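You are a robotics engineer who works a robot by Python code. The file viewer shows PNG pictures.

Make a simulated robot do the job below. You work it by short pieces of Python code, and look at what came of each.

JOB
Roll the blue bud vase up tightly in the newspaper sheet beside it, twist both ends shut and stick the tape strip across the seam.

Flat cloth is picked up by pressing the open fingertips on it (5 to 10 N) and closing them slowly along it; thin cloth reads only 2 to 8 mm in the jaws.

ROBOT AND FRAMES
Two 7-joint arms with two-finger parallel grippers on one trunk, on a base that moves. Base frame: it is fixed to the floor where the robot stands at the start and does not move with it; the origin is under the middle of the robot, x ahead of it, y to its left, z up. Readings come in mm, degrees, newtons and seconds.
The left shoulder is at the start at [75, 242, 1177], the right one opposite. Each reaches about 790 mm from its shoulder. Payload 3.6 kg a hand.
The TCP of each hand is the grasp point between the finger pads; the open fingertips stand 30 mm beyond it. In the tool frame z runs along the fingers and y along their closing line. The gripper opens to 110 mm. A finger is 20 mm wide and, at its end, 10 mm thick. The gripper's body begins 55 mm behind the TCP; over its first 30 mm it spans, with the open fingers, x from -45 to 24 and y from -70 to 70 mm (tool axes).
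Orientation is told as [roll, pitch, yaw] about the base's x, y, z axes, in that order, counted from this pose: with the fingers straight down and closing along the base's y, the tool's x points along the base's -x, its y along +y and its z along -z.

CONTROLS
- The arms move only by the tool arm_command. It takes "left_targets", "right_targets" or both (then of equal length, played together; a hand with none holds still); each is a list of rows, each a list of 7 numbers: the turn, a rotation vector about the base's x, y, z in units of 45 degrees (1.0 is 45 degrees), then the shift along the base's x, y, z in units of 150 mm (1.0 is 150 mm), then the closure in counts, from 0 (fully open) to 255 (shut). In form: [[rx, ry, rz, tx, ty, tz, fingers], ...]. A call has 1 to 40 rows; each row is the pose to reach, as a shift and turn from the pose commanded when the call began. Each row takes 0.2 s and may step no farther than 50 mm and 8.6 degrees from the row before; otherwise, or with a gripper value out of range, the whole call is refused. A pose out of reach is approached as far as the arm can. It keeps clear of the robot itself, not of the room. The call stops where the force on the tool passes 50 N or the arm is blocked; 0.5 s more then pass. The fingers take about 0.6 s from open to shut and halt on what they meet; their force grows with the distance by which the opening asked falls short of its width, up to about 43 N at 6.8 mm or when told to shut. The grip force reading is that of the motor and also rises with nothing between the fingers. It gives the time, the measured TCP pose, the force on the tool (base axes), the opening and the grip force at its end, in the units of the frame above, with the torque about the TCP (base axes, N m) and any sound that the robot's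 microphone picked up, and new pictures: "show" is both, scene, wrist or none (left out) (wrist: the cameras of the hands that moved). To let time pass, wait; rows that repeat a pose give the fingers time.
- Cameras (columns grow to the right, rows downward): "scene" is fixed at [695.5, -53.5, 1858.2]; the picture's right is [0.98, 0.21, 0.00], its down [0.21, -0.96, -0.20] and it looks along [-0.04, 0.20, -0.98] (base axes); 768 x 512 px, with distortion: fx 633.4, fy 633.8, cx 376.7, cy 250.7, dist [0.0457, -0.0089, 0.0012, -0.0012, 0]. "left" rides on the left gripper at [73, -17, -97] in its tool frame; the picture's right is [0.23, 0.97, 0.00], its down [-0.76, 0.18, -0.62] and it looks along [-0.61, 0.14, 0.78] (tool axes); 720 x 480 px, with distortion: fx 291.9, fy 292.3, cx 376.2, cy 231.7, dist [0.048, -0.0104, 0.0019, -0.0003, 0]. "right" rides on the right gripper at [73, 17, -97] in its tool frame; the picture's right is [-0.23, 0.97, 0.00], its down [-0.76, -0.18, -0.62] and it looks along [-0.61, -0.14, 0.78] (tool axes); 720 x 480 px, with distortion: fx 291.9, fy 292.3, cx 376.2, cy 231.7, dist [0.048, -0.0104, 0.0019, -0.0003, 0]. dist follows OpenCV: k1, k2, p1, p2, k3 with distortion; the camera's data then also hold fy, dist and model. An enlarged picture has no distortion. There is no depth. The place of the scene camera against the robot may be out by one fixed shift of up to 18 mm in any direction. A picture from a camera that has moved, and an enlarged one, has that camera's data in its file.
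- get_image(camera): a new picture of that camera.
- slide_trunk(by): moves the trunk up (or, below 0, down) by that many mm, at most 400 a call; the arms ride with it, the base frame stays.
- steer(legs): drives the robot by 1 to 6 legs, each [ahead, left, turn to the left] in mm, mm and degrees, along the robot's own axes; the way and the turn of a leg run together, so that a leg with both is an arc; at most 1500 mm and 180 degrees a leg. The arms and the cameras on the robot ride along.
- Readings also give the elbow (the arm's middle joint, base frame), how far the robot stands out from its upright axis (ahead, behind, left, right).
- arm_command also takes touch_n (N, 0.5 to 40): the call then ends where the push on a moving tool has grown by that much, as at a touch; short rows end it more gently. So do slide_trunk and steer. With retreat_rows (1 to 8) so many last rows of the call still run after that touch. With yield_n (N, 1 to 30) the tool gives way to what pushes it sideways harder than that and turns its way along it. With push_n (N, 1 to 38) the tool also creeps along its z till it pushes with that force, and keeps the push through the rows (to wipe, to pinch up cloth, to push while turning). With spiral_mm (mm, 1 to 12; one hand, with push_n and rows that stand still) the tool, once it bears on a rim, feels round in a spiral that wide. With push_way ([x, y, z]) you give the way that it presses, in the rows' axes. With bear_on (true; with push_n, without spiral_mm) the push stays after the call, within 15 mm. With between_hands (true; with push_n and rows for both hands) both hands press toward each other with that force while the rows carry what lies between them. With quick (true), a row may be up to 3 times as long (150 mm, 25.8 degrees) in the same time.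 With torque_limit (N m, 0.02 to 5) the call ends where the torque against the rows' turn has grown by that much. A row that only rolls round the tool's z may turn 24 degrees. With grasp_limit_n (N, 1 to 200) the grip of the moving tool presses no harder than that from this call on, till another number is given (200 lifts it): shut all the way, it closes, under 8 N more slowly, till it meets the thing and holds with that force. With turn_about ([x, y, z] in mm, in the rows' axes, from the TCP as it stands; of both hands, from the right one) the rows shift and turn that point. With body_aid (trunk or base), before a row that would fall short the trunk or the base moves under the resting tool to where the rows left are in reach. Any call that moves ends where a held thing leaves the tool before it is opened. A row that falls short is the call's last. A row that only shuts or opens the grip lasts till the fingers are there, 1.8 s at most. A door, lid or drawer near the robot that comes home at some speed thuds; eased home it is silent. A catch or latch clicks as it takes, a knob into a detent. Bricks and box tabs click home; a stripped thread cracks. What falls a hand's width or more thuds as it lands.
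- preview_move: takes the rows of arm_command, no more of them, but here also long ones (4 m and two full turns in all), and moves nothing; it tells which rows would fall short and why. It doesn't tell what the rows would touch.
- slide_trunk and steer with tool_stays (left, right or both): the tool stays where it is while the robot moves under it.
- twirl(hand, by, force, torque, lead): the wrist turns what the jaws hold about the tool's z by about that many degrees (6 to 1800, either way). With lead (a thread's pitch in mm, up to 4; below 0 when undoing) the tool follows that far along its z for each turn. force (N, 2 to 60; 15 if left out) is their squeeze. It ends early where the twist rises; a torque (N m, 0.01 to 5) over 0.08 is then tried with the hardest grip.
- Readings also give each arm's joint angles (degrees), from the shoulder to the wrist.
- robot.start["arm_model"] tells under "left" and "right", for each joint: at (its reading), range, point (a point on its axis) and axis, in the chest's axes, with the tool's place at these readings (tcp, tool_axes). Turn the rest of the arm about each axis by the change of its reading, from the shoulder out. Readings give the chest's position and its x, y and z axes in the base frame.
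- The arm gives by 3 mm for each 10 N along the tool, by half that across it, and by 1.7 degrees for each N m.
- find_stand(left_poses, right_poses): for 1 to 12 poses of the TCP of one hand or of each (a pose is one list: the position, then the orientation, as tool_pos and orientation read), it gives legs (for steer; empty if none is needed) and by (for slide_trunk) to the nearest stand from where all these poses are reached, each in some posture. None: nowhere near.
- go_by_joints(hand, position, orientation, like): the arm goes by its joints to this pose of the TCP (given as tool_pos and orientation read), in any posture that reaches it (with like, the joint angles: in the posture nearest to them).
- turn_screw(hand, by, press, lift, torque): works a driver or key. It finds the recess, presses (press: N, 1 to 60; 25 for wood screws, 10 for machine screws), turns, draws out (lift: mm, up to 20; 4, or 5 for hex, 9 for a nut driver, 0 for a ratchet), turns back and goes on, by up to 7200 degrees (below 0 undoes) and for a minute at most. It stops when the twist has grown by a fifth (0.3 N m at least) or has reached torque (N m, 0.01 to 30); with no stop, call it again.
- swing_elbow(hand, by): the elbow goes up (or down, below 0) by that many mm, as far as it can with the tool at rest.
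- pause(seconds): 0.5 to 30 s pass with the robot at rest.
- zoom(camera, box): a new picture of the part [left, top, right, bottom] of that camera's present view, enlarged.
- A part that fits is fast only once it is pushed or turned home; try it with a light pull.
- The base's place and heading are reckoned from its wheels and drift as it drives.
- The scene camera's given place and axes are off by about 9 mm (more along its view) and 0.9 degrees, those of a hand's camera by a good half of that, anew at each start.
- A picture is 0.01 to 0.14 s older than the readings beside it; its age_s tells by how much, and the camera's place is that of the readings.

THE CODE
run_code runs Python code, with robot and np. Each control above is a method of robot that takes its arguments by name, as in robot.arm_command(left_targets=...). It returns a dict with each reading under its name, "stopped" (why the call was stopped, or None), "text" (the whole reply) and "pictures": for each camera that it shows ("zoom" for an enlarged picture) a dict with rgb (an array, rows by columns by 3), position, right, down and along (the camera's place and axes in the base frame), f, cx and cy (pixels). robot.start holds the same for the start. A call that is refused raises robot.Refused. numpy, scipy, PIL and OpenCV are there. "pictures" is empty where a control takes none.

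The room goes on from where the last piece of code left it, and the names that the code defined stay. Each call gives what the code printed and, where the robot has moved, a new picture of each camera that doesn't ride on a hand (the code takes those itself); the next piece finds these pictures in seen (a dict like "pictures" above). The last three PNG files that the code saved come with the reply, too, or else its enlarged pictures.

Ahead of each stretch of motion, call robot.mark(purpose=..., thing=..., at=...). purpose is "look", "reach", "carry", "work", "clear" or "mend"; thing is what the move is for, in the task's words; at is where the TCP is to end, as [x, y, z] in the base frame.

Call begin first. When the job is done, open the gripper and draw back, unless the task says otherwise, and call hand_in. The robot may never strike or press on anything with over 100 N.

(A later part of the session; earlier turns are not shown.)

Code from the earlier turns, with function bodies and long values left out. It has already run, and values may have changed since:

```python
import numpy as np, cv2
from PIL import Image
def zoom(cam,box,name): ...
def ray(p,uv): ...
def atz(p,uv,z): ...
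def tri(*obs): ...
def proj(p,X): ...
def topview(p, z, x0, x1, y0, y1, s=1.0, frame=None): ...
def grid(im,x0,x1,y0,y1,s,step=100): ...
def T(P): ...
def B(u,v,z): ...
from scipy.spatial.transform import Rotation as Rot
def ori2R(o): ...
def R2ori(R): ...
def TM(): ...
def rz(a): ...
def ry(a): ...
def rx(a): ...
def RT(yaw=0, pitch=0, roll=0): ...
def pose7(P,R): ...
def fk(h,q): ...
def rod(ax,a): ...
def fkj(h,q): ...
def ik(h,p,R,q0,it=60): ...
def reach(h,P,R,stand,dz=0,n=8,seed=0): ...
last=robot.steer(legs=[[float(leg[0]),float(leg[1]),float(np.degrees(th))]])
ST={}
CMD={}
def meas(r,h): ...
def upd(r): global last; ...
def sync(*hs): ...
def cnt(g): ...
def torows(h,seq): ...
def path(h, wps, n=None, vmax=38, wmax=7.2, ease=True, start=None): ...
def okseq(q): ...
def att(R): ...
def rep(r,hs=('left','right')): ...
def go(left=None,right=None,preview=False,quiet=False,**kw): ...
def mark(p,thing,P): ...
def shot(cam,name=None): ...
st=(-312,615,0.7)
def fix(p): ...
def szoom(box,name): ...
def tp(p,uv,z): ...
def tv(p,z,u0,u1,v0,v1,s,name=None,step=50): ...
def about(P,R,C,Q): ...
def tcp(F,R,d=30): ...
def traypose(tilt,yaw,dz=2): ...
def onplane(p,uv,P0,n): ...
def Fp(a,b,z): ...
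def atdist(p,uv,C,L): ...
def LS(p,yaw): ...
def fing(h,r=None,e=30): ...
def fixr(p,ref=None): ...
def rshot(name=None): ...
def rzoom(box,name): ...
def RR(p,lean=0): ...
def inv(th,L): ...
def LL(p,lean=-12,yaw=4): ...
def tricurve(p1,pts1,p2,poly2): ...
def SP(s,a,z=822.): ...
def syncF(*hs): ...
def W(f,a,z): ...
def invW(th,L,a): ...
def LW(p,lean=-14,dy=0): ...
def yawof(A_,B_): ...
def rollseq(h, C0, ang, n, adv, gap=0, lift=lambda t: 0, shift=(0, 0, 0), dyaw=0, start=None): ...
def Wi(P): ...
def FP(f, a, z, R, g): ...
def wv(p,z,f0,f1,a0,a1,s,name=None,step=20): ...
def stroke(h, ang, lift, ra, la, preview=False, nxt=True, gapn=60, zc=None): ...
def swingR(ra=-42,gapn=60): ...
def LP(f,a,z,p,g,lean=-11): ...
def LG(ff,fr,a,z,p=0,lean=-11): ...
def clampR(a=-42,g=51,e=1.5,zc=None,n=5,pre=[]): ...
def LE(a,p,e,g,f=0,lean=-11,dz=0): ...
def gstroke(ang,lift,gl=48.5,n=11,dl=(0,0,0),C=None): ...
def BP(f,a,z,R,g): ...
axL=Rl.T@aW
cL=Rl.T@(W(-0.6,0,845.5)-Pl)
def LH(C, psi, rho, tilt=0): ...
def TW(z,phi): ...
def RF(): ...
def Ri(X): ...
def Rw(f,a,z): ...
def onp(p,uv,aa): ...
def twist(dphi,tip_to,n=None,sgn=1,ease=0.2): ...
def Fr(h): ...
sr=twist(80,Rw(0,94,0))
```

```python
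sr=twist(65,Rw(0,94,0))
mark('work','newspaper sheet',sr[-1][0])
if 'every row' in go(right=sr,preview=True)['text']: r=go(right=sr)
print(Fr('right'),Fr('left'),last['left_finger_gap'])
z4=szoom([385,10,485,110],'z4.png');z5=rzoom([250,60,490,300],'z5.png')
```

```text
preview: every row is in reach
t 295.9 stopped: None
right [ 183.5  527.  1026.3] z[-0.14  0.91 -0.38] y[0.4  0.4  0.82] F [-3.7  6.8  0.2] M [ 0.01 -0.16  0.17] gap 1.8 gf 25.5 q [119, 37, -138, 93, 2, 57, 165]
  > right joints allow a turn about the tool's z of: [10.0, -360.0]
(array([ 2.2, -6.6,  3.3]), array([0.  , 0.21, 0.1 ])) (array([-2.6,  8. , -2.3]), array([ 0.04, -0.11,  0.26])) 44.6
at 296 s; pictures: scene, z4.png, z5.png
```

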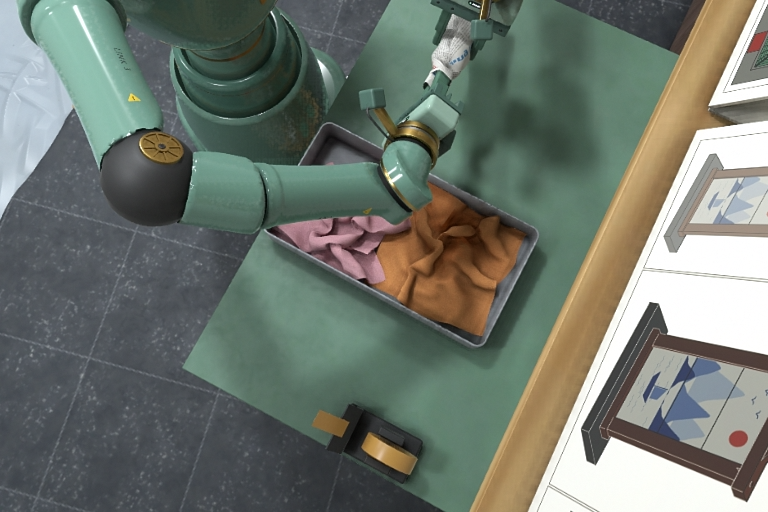

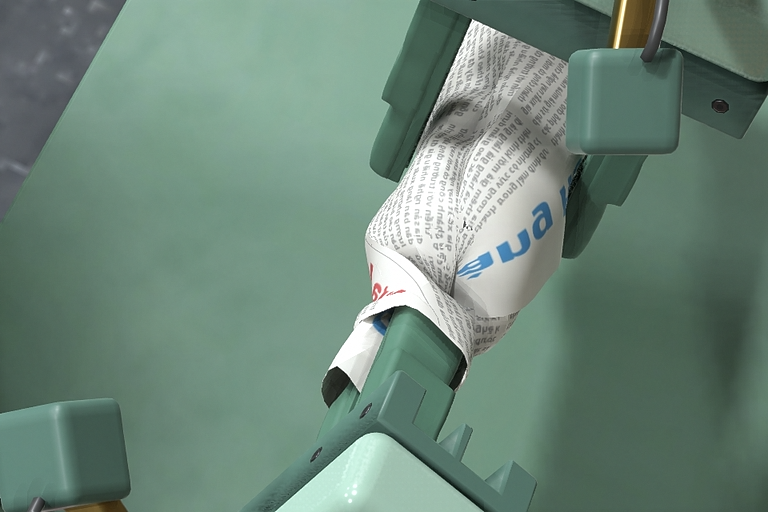

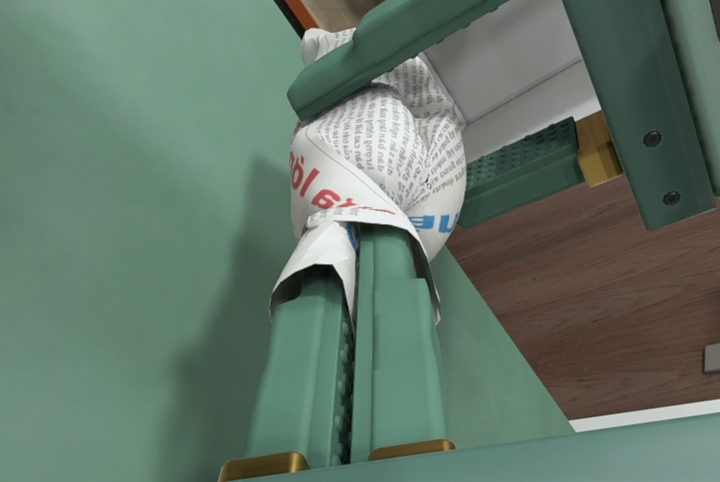

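```python
def spinL(ang,n):
    C,M=RF();P,R=CMD['left'];out=[]
    for k in range(1,n+1):
        t=k/n;t=0.8*t+0.2*(0.5-0.5*np.cos(np.pi*t))
        out.append((*about(P,R,C,Rot.from_rotvec(M[:,1]*np.radians(ang*t)).as_matrix()),0))
    return out
sl=spinL(45,7)
P,R=CMD['right'];sr=[(P+R[:,2]*3*k/7,R,0) for k in range(1,8)]
mark('work','newspaper sheet',sr[-1][0])
if 'every row' in go(left=sl,right=sr,preview=True)['text']: r=go(left=sl,right=sr)
print(Fr('right'),Fr('left'),last['left_finger_gap'])
z4=szoom([385,10,485,110],'z4.png');z5=rzoom([250,60,490,300],'z5.png')
```

```text
preview: every row is in reach
t 297.8 stopped: None
left [ 157.7  624.1 1002.3] z[ 0.61 -0.02 -0.79] y[-0.75 -0.35 -0.56] F [ 3.9 -3.1  1.9] M [-0.27  0.07  0.22] gap 44.6 gf 17.3 q [96, 16, -94, 116, 86, -113, -113]
right [ 182.2  526.6 1024.2] z[-0.14  0.91 -0.38] y[0.4  0.41 0.82] F [-3.7  2.8  0.1] M [-0.1  -0.05  0.15] gap 1.8 gf 26.0 q [119, 37, -138, 93, 2, 57, 165]
  > left joints allow a turn about the tool's z of: [60.0, -280.0]
  > right joints allow a turn about the tool's z of: [10.0, -360.0]
(array([ 0.9, -3.1,  3.4]), array([-0.04,  0.09,  0.16])) (array([-2.4,  4.1, -2.5]), array([-0.04, -0.02,  0.35])) 44.6
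at 298 s; pictures: scene, z4.png, z5.png
```

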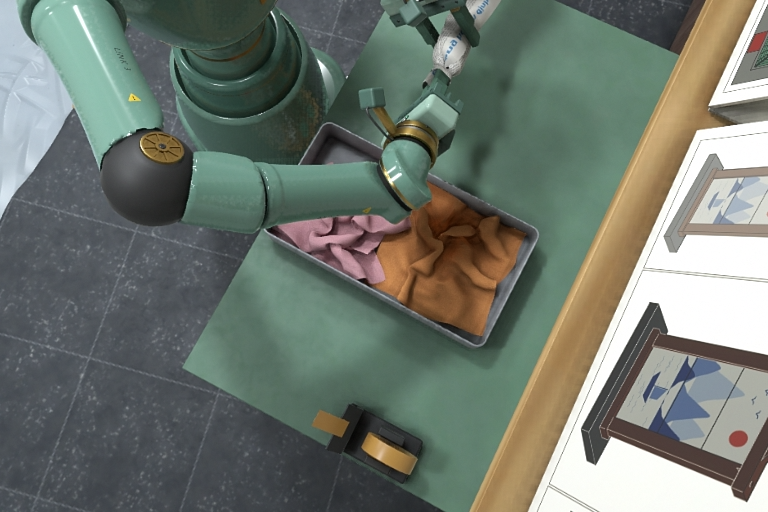

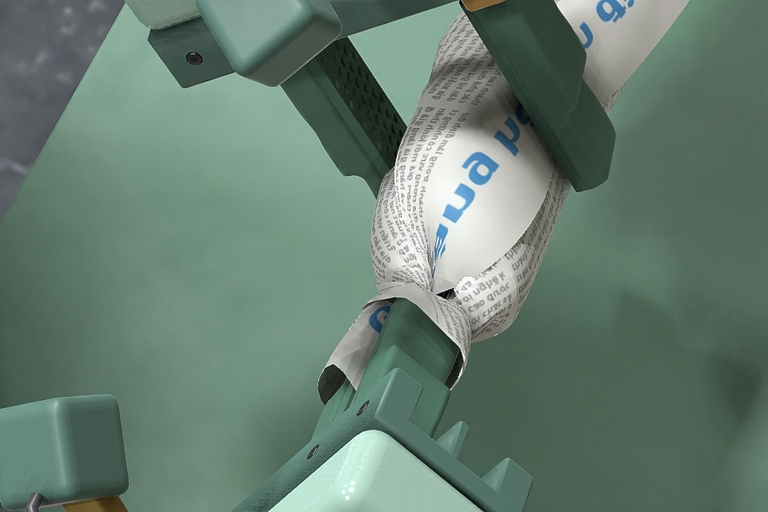

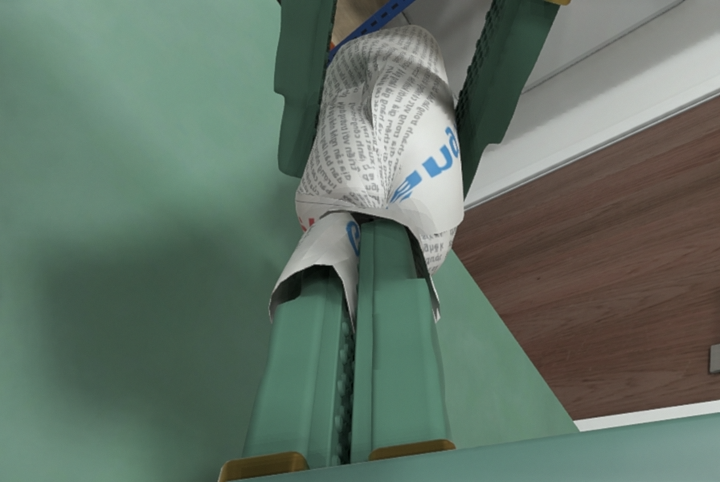

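```python
P,R=CMD['right']
sr=[(P,R,7)]+path('right',[(P-25*R[:,2],R,8),(P-62*R[:,2],R,12),(P-80*R[:,2],R,30)],start=(P,R,7),n=8)
mark('clear','newspaper sheet',sr[-1][0])
if 'every row' in go(right=sr,preview=True)['text']: r=go(right=sr)
print(Fr('right'),Fr('left'),last['left_finger_gap'])
z4=szoom([385,10,485,110],'z4.png');z5=rzoom([260,20,460,220],'z5.png')
```

```text
preview: every row is in reach
t 300.9 stopped: None
right [ 194.3  452.  1056.7] z[-0.13  0.92 -0.38] y[0.4  0.4  0.83] F [ 0.8 -0.1 -0.4] M [-0.   -0.03  0.04] gap 30.2 gf 0.0 q [124, 44, -142, 89, -6, 71, 163]
  > right joints allow a turn about the tool's z of: [10.0, -360.0]
(array([-0.1,  0.1, -0.9]), array([-0.02,  0.04,  0.02])) (array([ 2. , -1.4, -0. ]), array([ 0.  , -0.02,  0.01])) 44.3
at 301 s; pictures: scene, z4.png, z5.png
```

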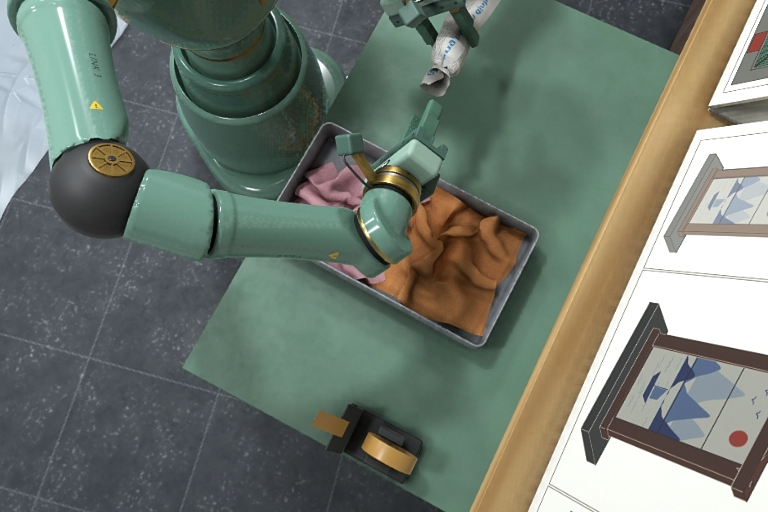

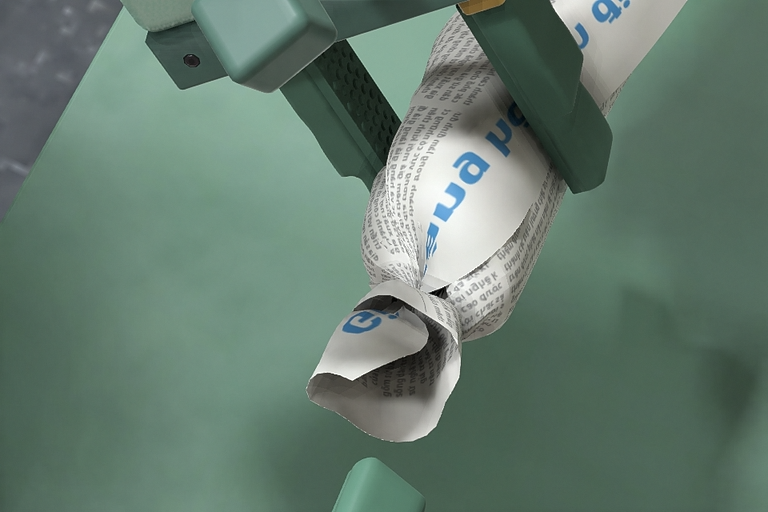

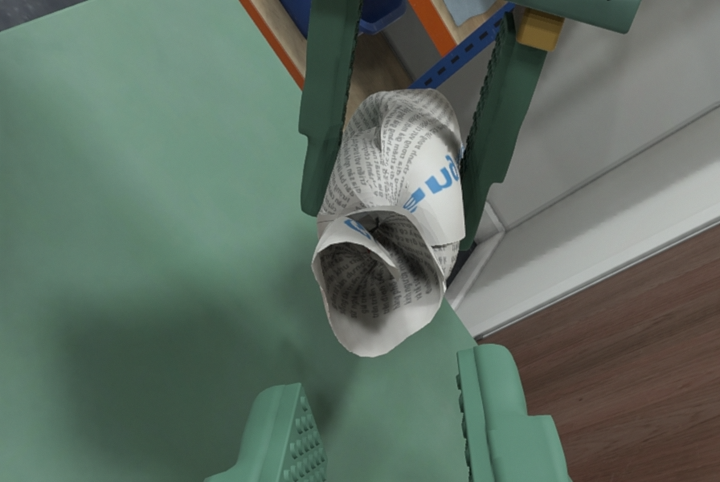

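```python
z4=szoom([415,45,470,100],'z4.png');z5=rzoom([335,90,420,175],'z5.png')
a=z5['rgb'].astype(float);Image.fromarray(np.clip(255*(a/255)**0.6,0,255).astype('uint8')).save('z5g.png')
```

```text
at 301 s; pictures: z4.png, z5.png, z5g.png
```

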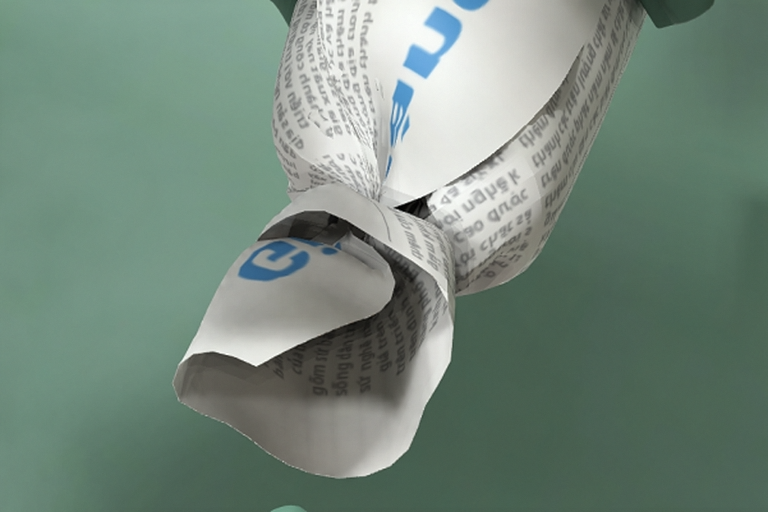

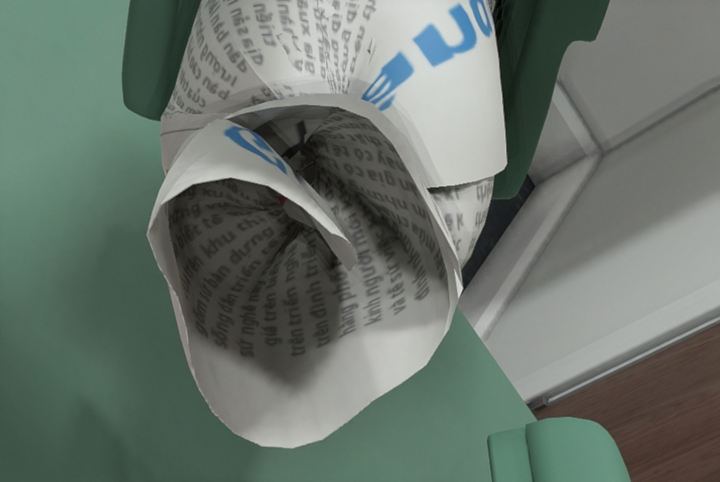

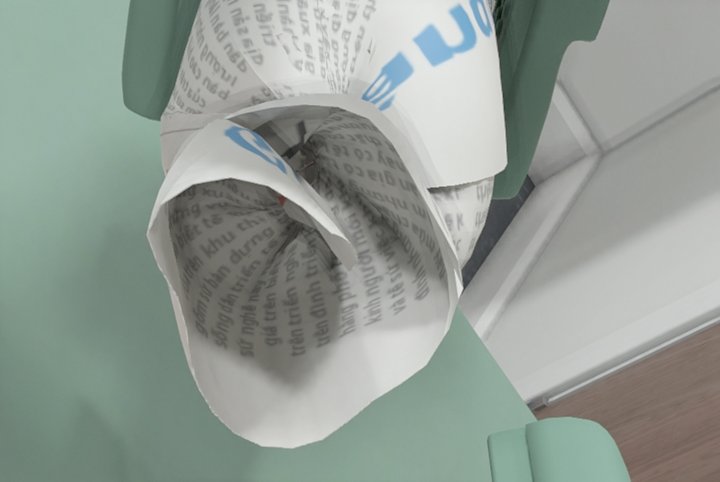

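```python
for nm,a,b in [('corner',(357,268),(257,366)),('left',(148,235),(173,385)),('bottom',(275,447),(345,478)),('right',(463,295),(455,300)),('short',(330,100),(345,190)),('G',(250,148),(272,262)),('apex',(290,205),(350,260)),('flapfold',(507,172),(585,45))]:
    X,e=tri((z5,a),(z4,b));print(nm,Ri(T(X)),e)
P,R=ST['right'];C,M=RF();print('R tips',Ri(P+30*R[:,2]),'y',(M.T@R[:,1]).round(2),'x',(M.T@R[:,0]).round(2),'cam',Ri(T(z5['position'])))
for uv in [(148,235),(170,300),(190,390),(275,447),(370,405),(445,340),(463,295),(430,190),(380,110)]: print(uv,[onp(z5,uv,aa_)[[0,2]].tolist() for aa_ in (105,120,135)])
```

```text
corner [ -5.6 137.4  16.3] [5.7, 5.7]
left [ 16.3 125.9  15.8] [5.0, 5.0]
bottom [  4.  128.3  -9.1] [3.8, 3.8]
right [-17.8 107.9  -1.6] [3.1, 3.1]
short [-2.6 87.8 14.3] [2.3, 2.3]
G [  6.8 100.3  14.6] [3.6, 3.6]
apex [ 3.  91.2  4.4] [3.4, 3.4]
flapfold [-26.6  52.2  -4.3] [5.0, 5.0]
R tips [ -0.  172.8   3. ] y [-0.98 -0.    0.18] x [ 0.18 -0.01  0.98] cam [ -8.5 300.5  73.7]
(148, 235) [[18.6, 2.9], [16.5, 8.3], [14.5, 13.8]]
(170, 300) [[17.0, -5.1], [15.0, 1.0], [13.1, 7.0]]
(190, 390) [[15.8, -16.8], [14.0, -9.8], [12.1, -2.9]]
(275, 447) [[5.8, -25.1], [4.7, -17.5], [3.6, -9.9]]
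(370, 405) [[-6.5, -19.9], [-6.7, -12.7], [-6.8, -5.5]]
(445, 340) [[-16.1, -11.8], [-15.5, -5.2], [-14.9, 1.3]]
(463, 295) [[-18.3, -6.2], [-17.5, -0.1], [-16.8, 6.1]]
(430, 190) [[-14.6, 6.5], [-14.1, 11.7], [-13.6, 16.8]]
(380, 110) [[-9.1, 15.7], [-9.1, 20.2], [-9.0, 24.6]]
at 301 s; pictures: none, as the robot has not moved
```

```python
C,M=RF();aa=M[:,1]
sl=spinL(-51,17)
P,R=CMD['right'];t0=P+30*R[:,2]
# target tips in the roll frame as it will stand after the left has turned back
Q=Rot.from_rotvec(aa*np.radians(-51)).as_matrix()
t1=C+Q@(M@np.array([1,108,2.]))
sr=[];n=17
for k in range(1,n+1):
    t=k/n;s=0.8*t+0.2*(0.5-0.5*np.cos(np.pi*t));Rk=R@rz(-356*s)
    sr.append((tcp(t0+(t1-t0)*(0.25*t+0.75*t**2.5),Rk),Rk,min(60,32+8*k)))
print([round(np.degrees(Rot.from_matrix(b[1]@a[1].T).magnitude())) for a,b in zip(sr[:-1],sr[1:])])
print('closing line then',((Q@M).T@sr[-1][1][:,1]).round(2))
mark('reach','newspaper sheet',sr[-1][0])
if 'every row' in go(left=sl,right=sr,preview=True)['text']: r=go(left=sl,right=sr,quick=True)
P,R=ST['right'];print('tips',Ri(P+30*R[:,2]))
z4=szoom([385,10,485,110],'z4.png');z5=rzoom([250,60,490,300],'z5.png')
```

```text
[19, 20, 21, 22, 22, 23, 23, 23, 23, 23, 22, 22, 21, 20, 19, 17]
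closing line then [-0.54  0.    0.84]
preview: right hand would fall short: row 9, 10, 11, 12, 13, 14, 15, 16 (row 9: joint 3, 7 at its end (1 is at the shoulder); short by 2.0 mm and 157.0 degrees; another posture of the arm reaches the last pose; with body_aid the robot looks for a place from which the rows are in reach)
tips [ -0.  172.8   3. ]
at 301 s; pictures: scene, z4.png, z5.png
```

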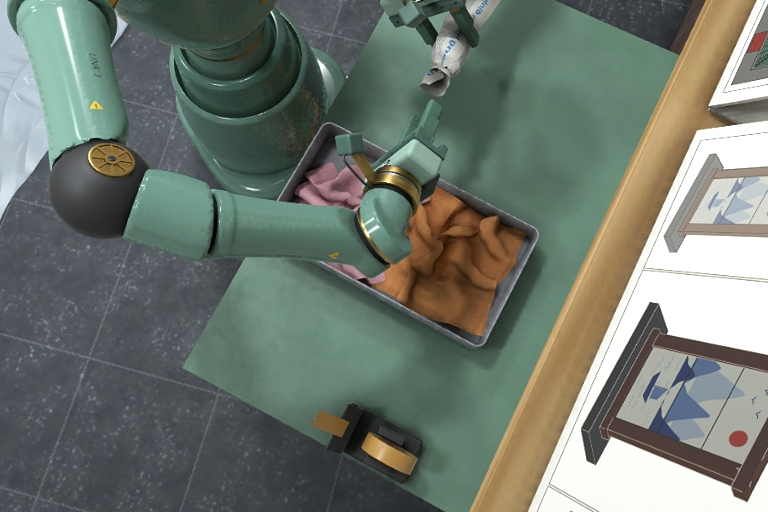

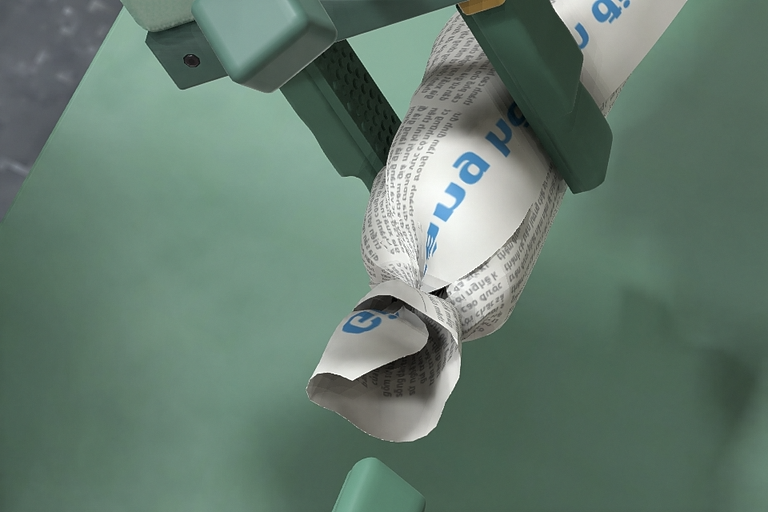

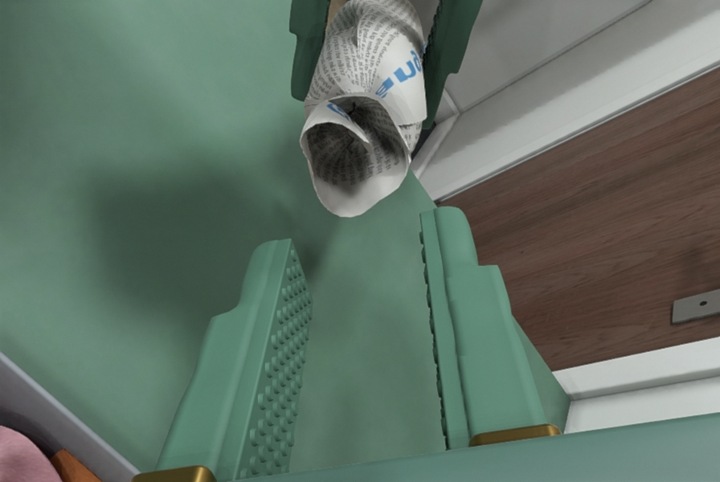

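```python
def torows(h,seq):
    P0,Rr=CMD[h];out=[];prev=np.zeros(3)
    for P,R,g in seq:
        v=Rot.from_matrix(R@Rr.T).as_rotvec(degrees=True);m=np.linalg.norm(v)
        if m>1e-6:
            v=min([v*(1+360*k/m) for k in (-1,0,1)],key=lambda c:np.linalg.norm(c-prev))
        prev=v
        rv=TM()@v/45
        out.append([float(x) for x in rv]+[float(x) for x in TM()@(np.array(P,float)-P0)/150]+[cnt(g)])
    return out
mark('reach','newspaper sheet',sr[-1][0])
if 'every row' in go(left=sl,right=sr,preview=True)['text']: r=go(left=sl,right=sr,quick=True)
P,R=ST['right'];print('tips',Ri(P+30*R[:,2]))
z4=szoom([385,10,485,110],'z4.png');z5=rzoom([250,60,490,300],'z5.png')
```

```text
preview: every row is in reach
t 304.8 stopped: None
left [ 174.8  629.  1004.1] z[-0.2  -0.2  -0.96] y[-0.98 -0.06  0.21] F [-0.1  0.1 -1.2] M [-0.03  0.02 -0.01] gap 44.3 gf 16.8 q [91, 15, -78, 82, 134, -113, -162]
right [ 185.1  511.7 1033.1] z[-0.13  0.92 -0.38] y[0.46 0.39 0.8 ] F [ 0.8  0.1 -0.3] M [-0.02 -0.01 -0.01] gap 59.8 gf 0.1 q [74, 48, -68, 93, -64, 70, -150]
  > left joints allow a turn about the tool's z of: [40.0, -360.0]
  > right joints allow a turn about the tool's z of: [360.0, -20.0]
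tips [  2.8 108.3   1.5]
at 305 s; pictures: scene, z4.png, z5.png
```

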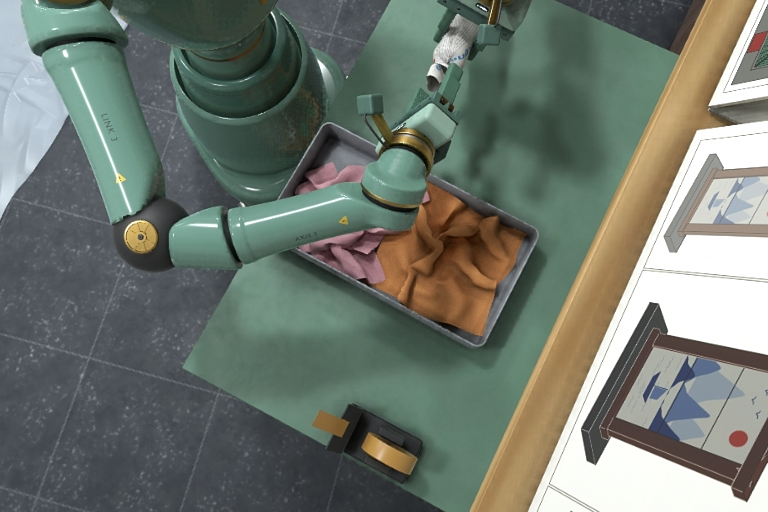

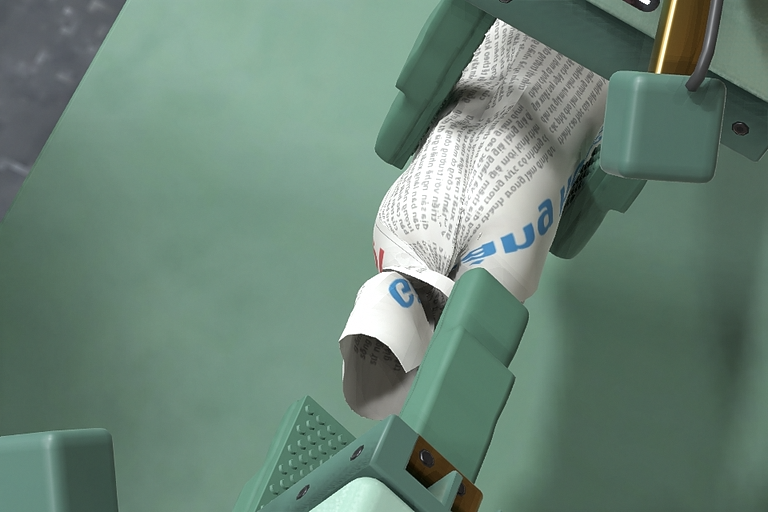

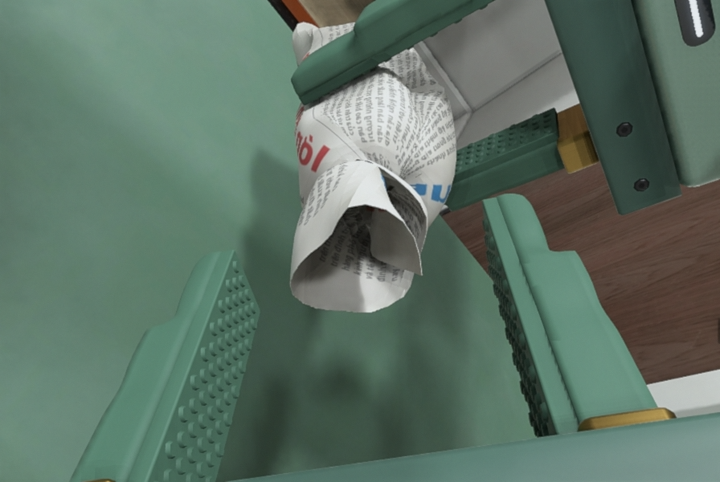

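```python
P,R=CMD['right']
P2=P+3*R[:,2]
mark('work','newspaper sheet',P2)
r=go(right=[(P2,R,35),(P2,R,0)],quiet=True)
print(last['right_finger_gap'],Fr('right'))
z5=rzoom([250,60,490,300],'z5a.png')
sr=twist(150,Rw(0.5,100,0.5))
if 'every row' in go(right=sr,preview=True)['text']: r=go(right=sr)
print(Fr('right'),Fr('left'),last['left_finger_gap'])
z4=szoom([385,10,485,110],'z4.png');z5=rzoom([250,60,490,300],'z5.png')
```

```text
1.3 (array([-0.3, -0.3, -0.6]), array([-0.01,  0.02,  0.  ]))
preview: every row is in reach
t 311.5 stopped: None
right [ 185.6  517.8 1030.8] z[-0.12  0.92 -0.37] y[ 0.04 -0.37 -0.93] F [ 0.9 -0.2 -0.3] M [ 0.06 -0.03  0.  ] gap 1.9 gf 26.3 q [88, 49, -90, 93, -46, 61, -8]
  > right joints allow a turn about the tool's z of: [220.0, -170.0]
(array([-0.8,  0.2, -0.4]), array([-0.05,  0.03, -0.01])) (array([-0.7, -1.5, -0.9]), array([0.03, 0.  , 0.02])) 44.3
at 312 s; pictures: scene, z5a.png, z4.png, z5.png
```

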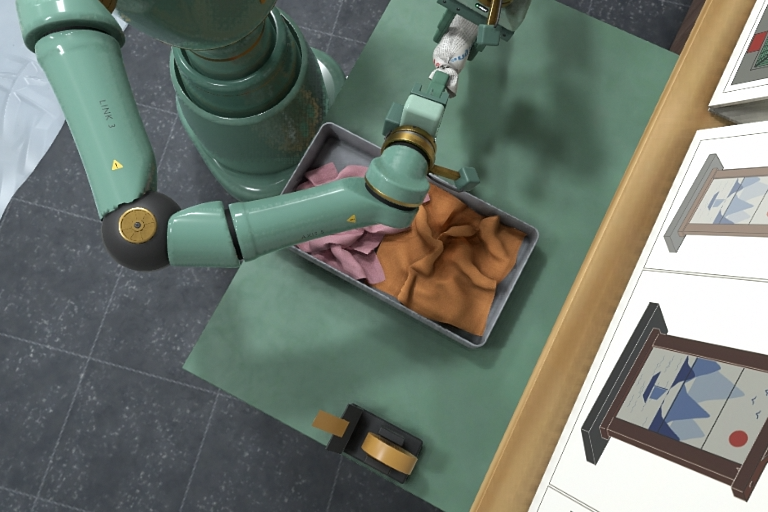

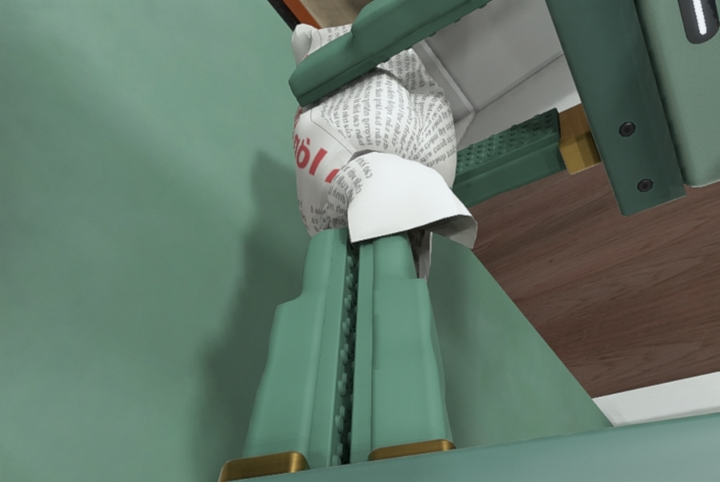

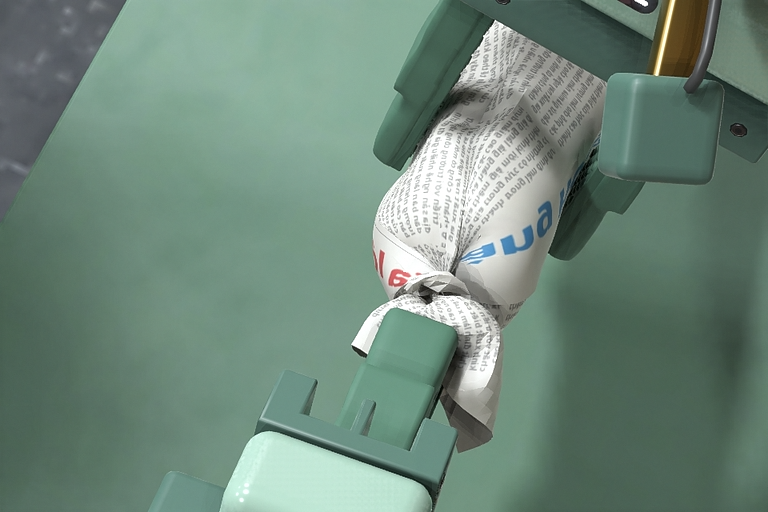

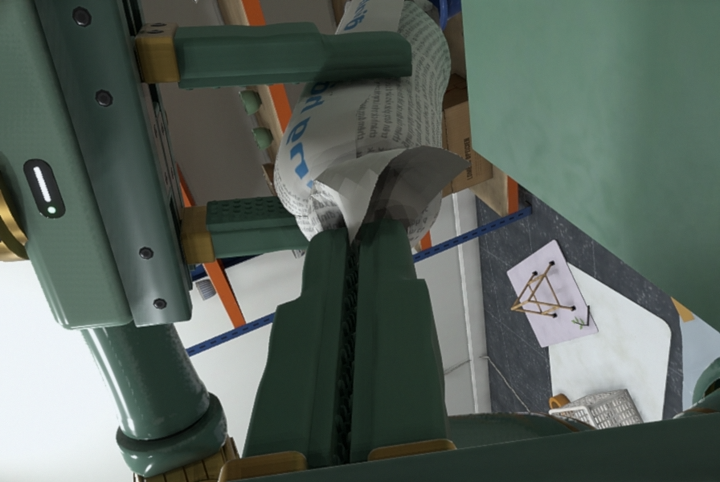

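```python
sr=twist(110,Rw(0,103,0))
mark('work','newspaper sheet',sr[-1][0])
if 'every row' in go(right=sr,preview=True)['text']: r=go(right=sr)
print(Fr('right'),Fr('left'),last['left_finger_gap'])
z4=szoom([415,45,470,100],'z4.png');z5=rzoom([250,60,490,300],'z5.png')
```

```text
preview: every row is in reach
t 314.9 stopped: None
right [ 187.7  515.6 1029.7] z[-0.13  0.92 -0.38] y[-0.94  0.01  0.33] F [ 0.   0.2 -0.5] M [-0.01 -0.03  0.06] gap 1.9 gf 26.1 q [104, 46, -114, 92, -24, 57, 88]
  > right joints allow a turn about the tool's z of: [110.0, -280.0]
(array([-0.1, -0.4, -0.4]), array([0.01, 0.05, 0.04])) (array([ 0. , -0.2, -0.9]), array([ 0.01, -0.01,  0.02])) 44.3
at 315 s; pictures: scene, z4.png, z5.png
```

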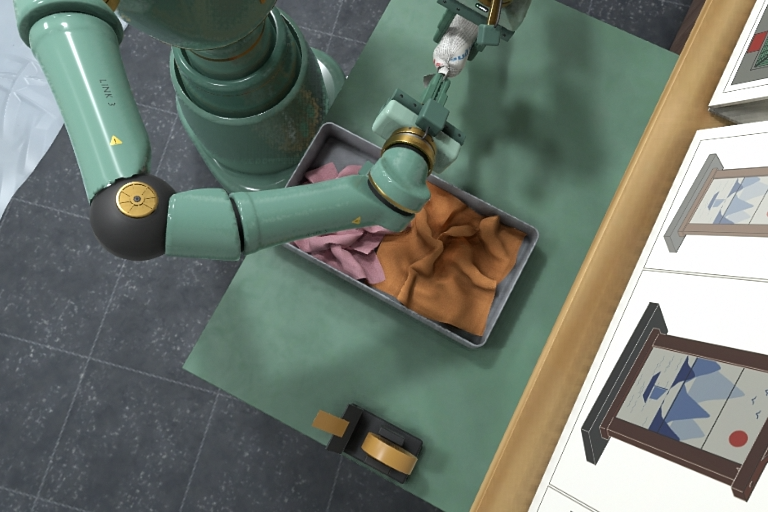

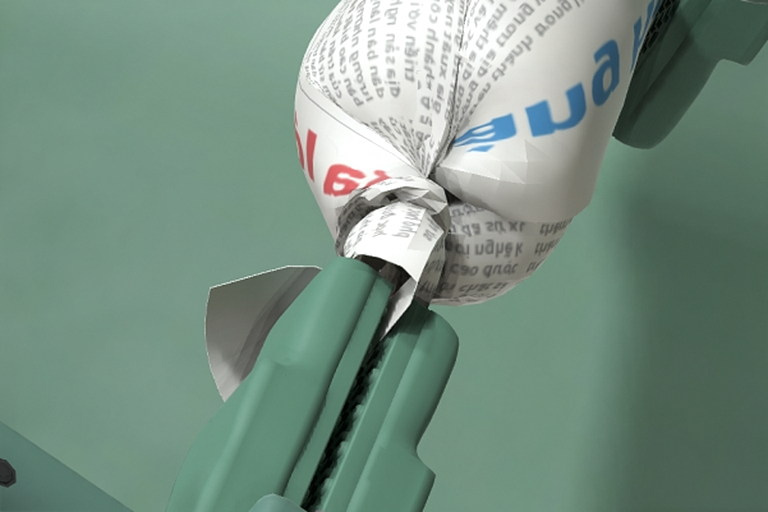

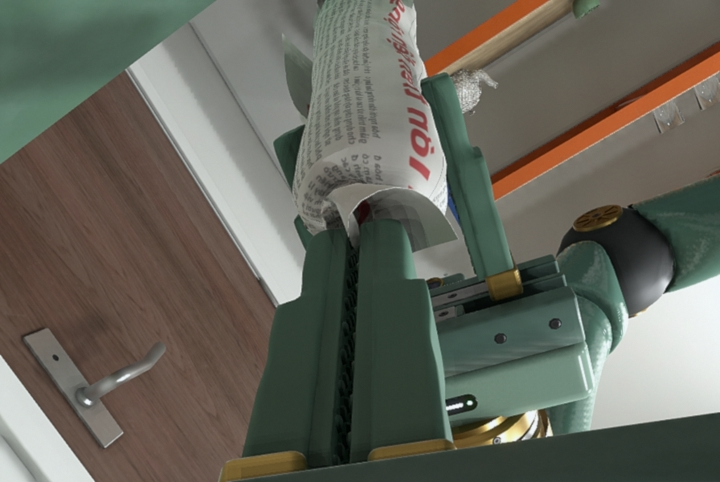

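```python
sr=twist(80,Rw(0,105,0))
mark('work','newspaper sheet',sr[-1][0])
if 'every row' in go(right=sr,preview=True)['text']: r=go(right=sr)
print(Fr('right'),Fr('left'),last['left_finger_gap'])
z4=szoom([415,45,470,100],'z4a.png')
P,R=CMD['right']
sr=[(P,R,8)]+path('right',[(P-20*R[:,2],R,12),(P-55*R[:,2],R,30),(P-100*R[:,2],R,60)],start=(P,R,8),n=7)
mark('clear','newspaper sheet',sr[-1][0])
if 'every row' in go(right=sr,preview=True)['text']: r=go(right=sr)
z4=szoom([415,45,470,100],'z4.png');z5=rzoom([300,40,440,180],'z5.png')
```

```text
preview: every row is in reach
t 317.6 stopped: None
right [ 185.4  513.8 1031.4] z[-0.13  0.91 -0.38] y[0.14 0.4  0.91] F [-0.8  1.  -0.2] M [ 0.   -0.04  0.01] gap 1.9 gf 25.3 q [118, 40, -134, 93, -4, 58, 152]
  > right joints allow a turn about the tool's z of: [30.0, -360.0]
(array([ 0.6, -1.1,  0.3]), array([ 0.01,  0.04, -0.01])) (array([-0.4,  1.7, -1.4]), array([0.03, 0.01, 0.02])) 44.3
preview: every row is in reach
t 319.9 stopped: None
right [ 200.6  421.4 1069.9] z[-0.13  0.92 -0.38] y[0.14 0.39 0.91] F [-0.8  0.2 -0.2] M [-0.02 -0.01  0.03] gap 60.2 gf 0.1 q [122, 49, -135, 86, -16, 76, 152]
  > right joints allow a turn about the tool's z of: [20.0, -350.0]
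at 320 s; pictures: scene, z4a.png, z4.png, z5.png
```

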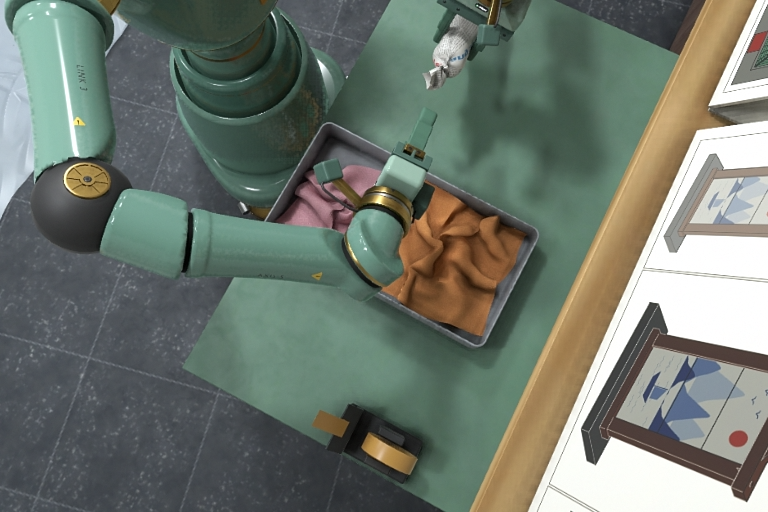

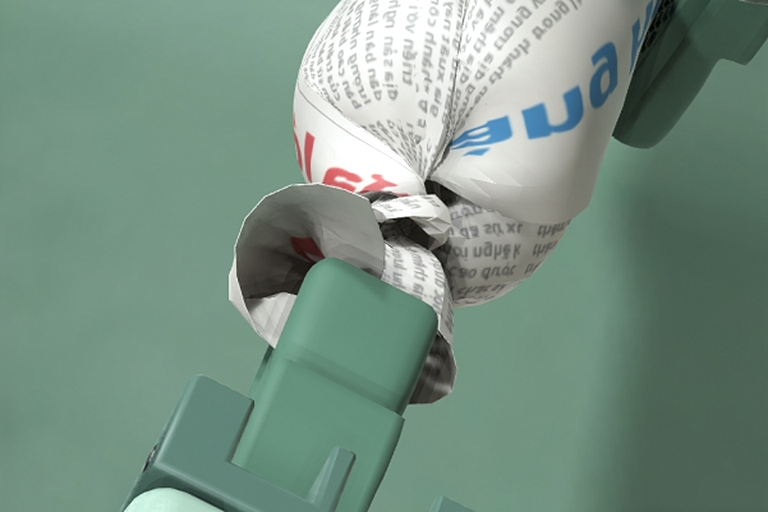

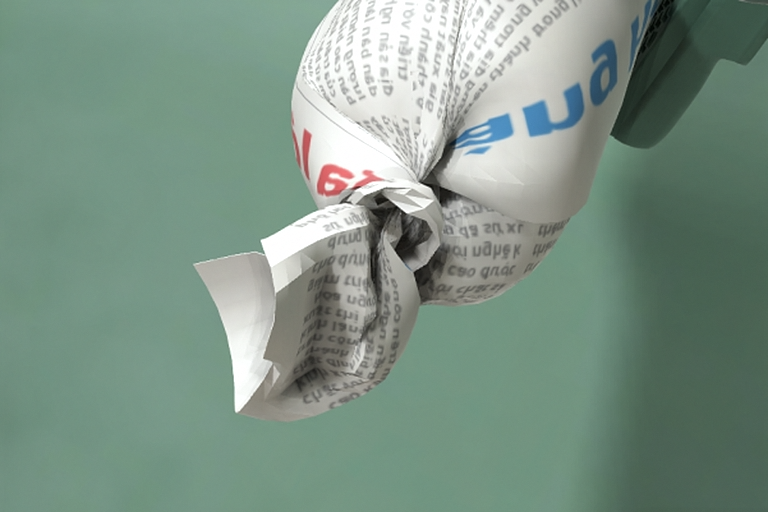

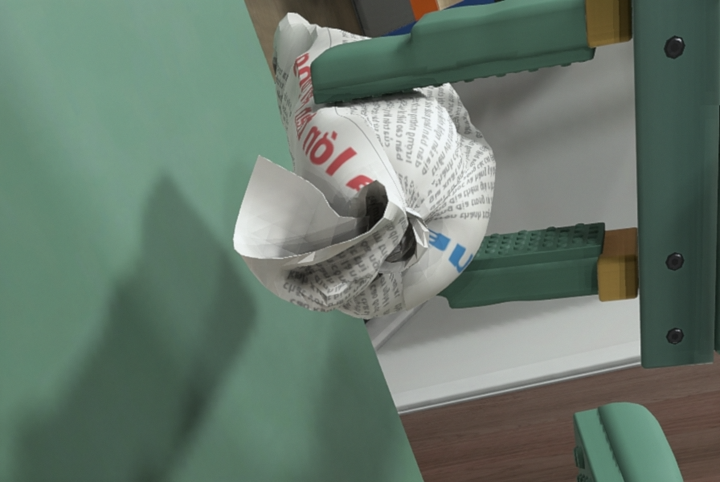

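```python
C2=np.array([168,645,976.]);psi2,tilt2=8,-22
for rho in (-15,10,40): print(rho,[x[:2] for x in reach('left',*LH(C2,psi2,rho,tilt2),st,n=6) if x[1][5]<0][:1])
wp=[(*LH((168,645,980),-115,8,14),0),(*LH((168,648,980),-52,2,-4),0),(*LH(C2,psi2,-12,tilt2),0)]
sl=path('left',wp,n=15,wmax=14)
print([round(np.degrees(Rot.from_matrix(b[1]@a[1].T).magnitude())) for a,b in zip(sl[:-1],sl[1:])])
tipsR=ST['right'][0]+30*ST['right'][1][:,2]
for p,R_,_ in sl[::2]:
    c=p+R_@cL;a_=R_@axL;print((c-150*a_).round(),(c+135*a_).round(),round(np.linalg.norm(c-150*a_-tipsR)))
sl=path('left',wp)
print(len(sl))
mark('carry','blue bud vase',sl[-1][0])
if 'every row' in go(left=sl,preview=True)['text']: r=go(left=sl)
z4=szoom([385,10,505,130],'z4.png');z5=rzoom([260,20,480,240],'z5.png')
```

```text
-15 [(16, [78, 38, -79, 128, 64, -83, 36])]
10 [(32, [80, 37, -73, 112, 101, -79, 12])]
40 [(25, [75, 25, -63, 84, 139, -107, 3])]
[10, 12, 13, 14, 15, 15, 15, 15, 14, 14, 13, 12, 10, 9]
[128. 775. 928.] [ 207.  520. 1027.] 358
[ 80. 755. 937.] [ 249.  542. 1020.] 350
[ 37. 709. 944.] [ 286.  587. 1013.] 326
[ 17. 639. 962.] [299. 655. 997.] 279
[ 40. 569. 986.] [281. 721. 975.] 210
[  94.  518. 1001.] [242. 758. 959.] 137
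[ 147.  501. 1017.] [192. 772. 942.] 83
[ 187.  507. 1032.] [151. 769. 925.] 65
31
preview: every row is in reach
t 326.4 stopped: None
left [155.6 664.9 983.6] z[ 0.51 -0.45 -0.73] y[0.86 0.29 0.42] F [-0.7  0.3 -1.3] M [0.04 0.02 0.04] gap 44.6 gf 17.4 q [95, 39, -99, 126, 63, -65, 39]
  > left joints allow a turn about the tool's z of: [260.0, -170.0]
at 326 s; pictures: scene, z4.png, z5.png
```

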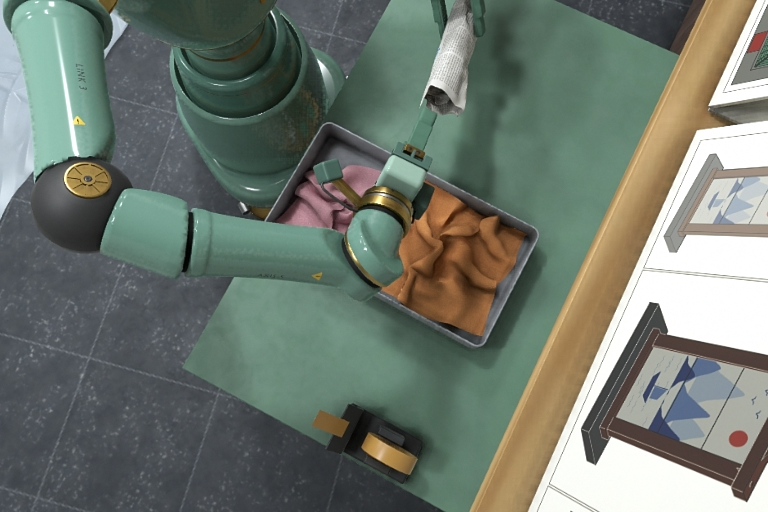

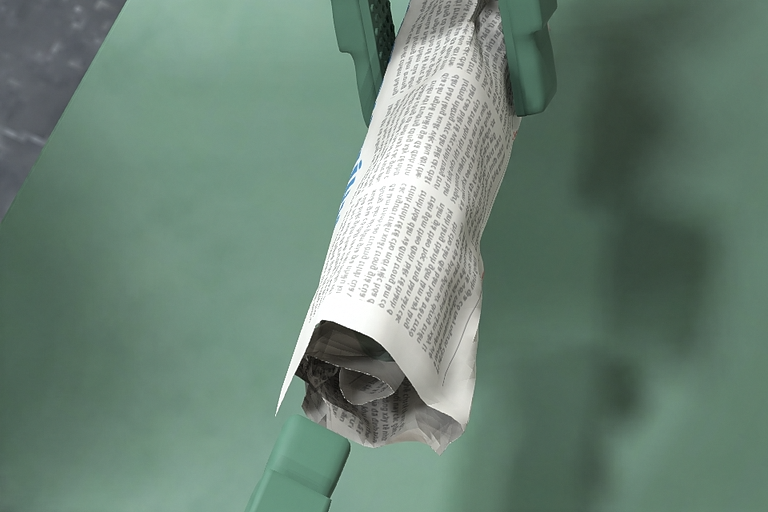

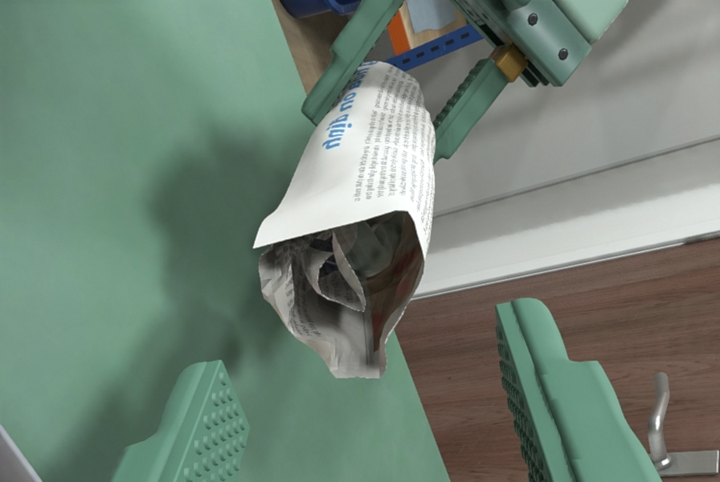

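```python
z4=szoom([410,70,480,125],'z4.png');z5=rzoom([325,100,405,205],'z5.png')
P,R=ST['right'];C,M=RF();print('R tips',Ri(P+30*R[:,2]),'y',(M.T@R[:,1]).round(2),'x',(M.T@R[:,0]).round(2),'z',(M.T@R[:,2]).round(2),'cam',Ri(T(z5['position'])))
```

```text
R tips [   1.  -213.4    1.4] y [ 0.39 -0.    0.92] x [-0.92  0.    0.39] z [0. 1. 0.] cam [ -53.9 -341.    46.8]
at 326 s; pictures: z4.png, z5.png
```

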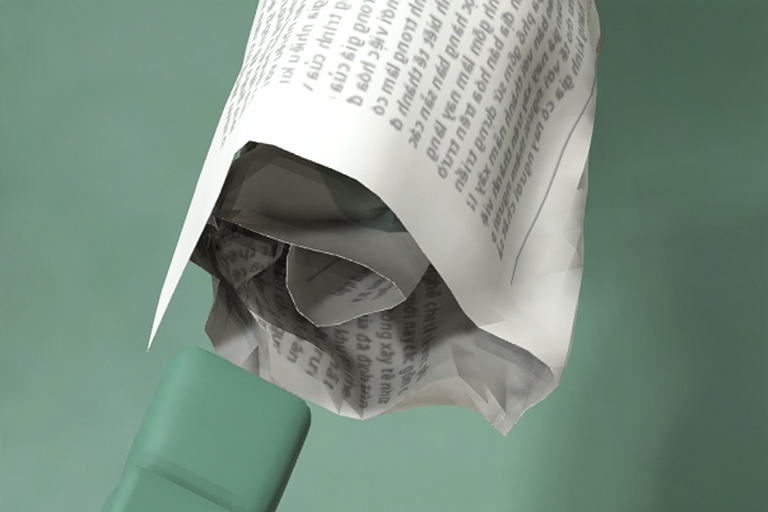

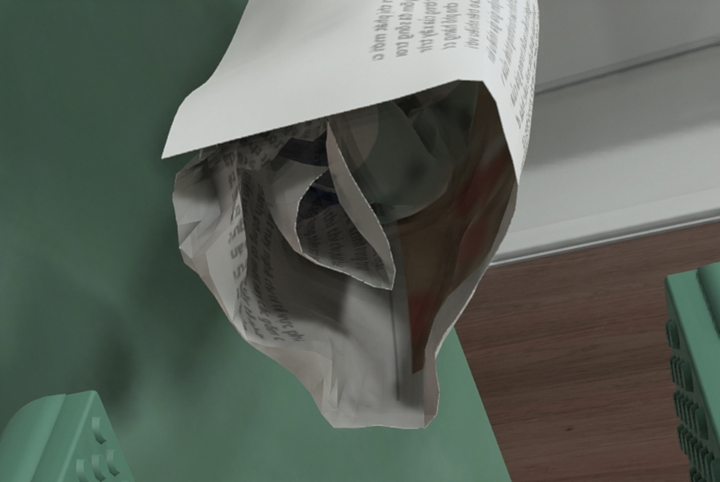

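```python
for nm,a,b in [('corner',(162,158),(148,350)),('topfold',(478,80),(250,143)),('frontA',(425,428),(553,378)),('frontB',(335,428),(505,435)),('inner tip',(393,287),(405,300)),('bottom',(245,340),(362,418)),('backlow',(180,245),(207,330)),('front top',(490,262),(440,275))]:
    X,e=tri((z5,a),(z4,b));print(nm,Ri(T(X)),e)
```

```text
corner [ -18.6 -147.1  -21.6] [2.8, 2.8]
topfold [  -1.7 -148.4   21.7] [3.1, 3.1]
frontA [  42.4 -143.8  -18.1] [2.6, 2.6]
frontB [  34.8 -142.1  -31.5] [2.0, 2.0]
inner tip [  19.4 -142.3   -8.2] [2.3, 2.3]
bottom [  12.9 -142.2  -32.9] [2.3, 2.3]
backlow [  -8.9 -140.7  -26.8] [7.6, 7.6]
front top [  24.6 -148.7    5.9] [0.5, 0.5]
at 326 s; pictures: none, as the robot has not moved
```

```python
C,M=RF();aa=M[:,1]
sl=spinL(-9,9)
Q=Rot.from_rotvec(aa*np.radians(-9)).as_matrix();M2=Q@M
P,R=CMD['right'];Rg=R@rz(20)
print('closing line',(M2.T@Rg[:,1]).round(2))
sr=path('right',[(tcp(C+M2@[4,-165,-4],Rg),R@rz(15),82),(tcp(C+M2@[4,-119,-3],Rg),Rg,78)],n=9)
mark('reach','newspaper sheet',sr[-1][0])
if 'every row' in go(left=sl,right=sr,preview=True)['text']: r=go(left=sl,right=sr)
P,R=ST['right'];print('tips',Ri(P+30*R[:,2]))
z4=szoom([385,10,505,130],'z4.png');z5=rzoom([220,60,520,330],'z5.png')
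```

```text
closing line [ 0.79 -0.    0.62]
preview: every row is in reach
t 329.2 stopped: None
left [153.  663.8 982.2] z[ 0.64 -0.4  -0.66] y[0.77 0.33 0.55] F [ 0.1  0.7 -1.3] M [0.08 0.06 0.  ] gap 44.5 gf 17.1 q [92, 37, -100, 130, 51, -75, 50]
right [ 189.6  506.  1031. ] z[-0.13  0.92 -0.38] y[0.46 0.39 0.79] F [0.7 0.1 0.1] M [ 0.01 -0.03 -0.02] gap 77.7 gf 0.1 q [118, 40, -136, 91, -4, 60, 171]
  > left joints allow a turn about the tool's z of: [270.0, -180.0]
  > right joints allow a turn about the tool's z of: [10.0, -360.0]
tips [   3.8 -119.5   -1.5]
at 329 s; pictures: scene, z4.png, z5.png
```

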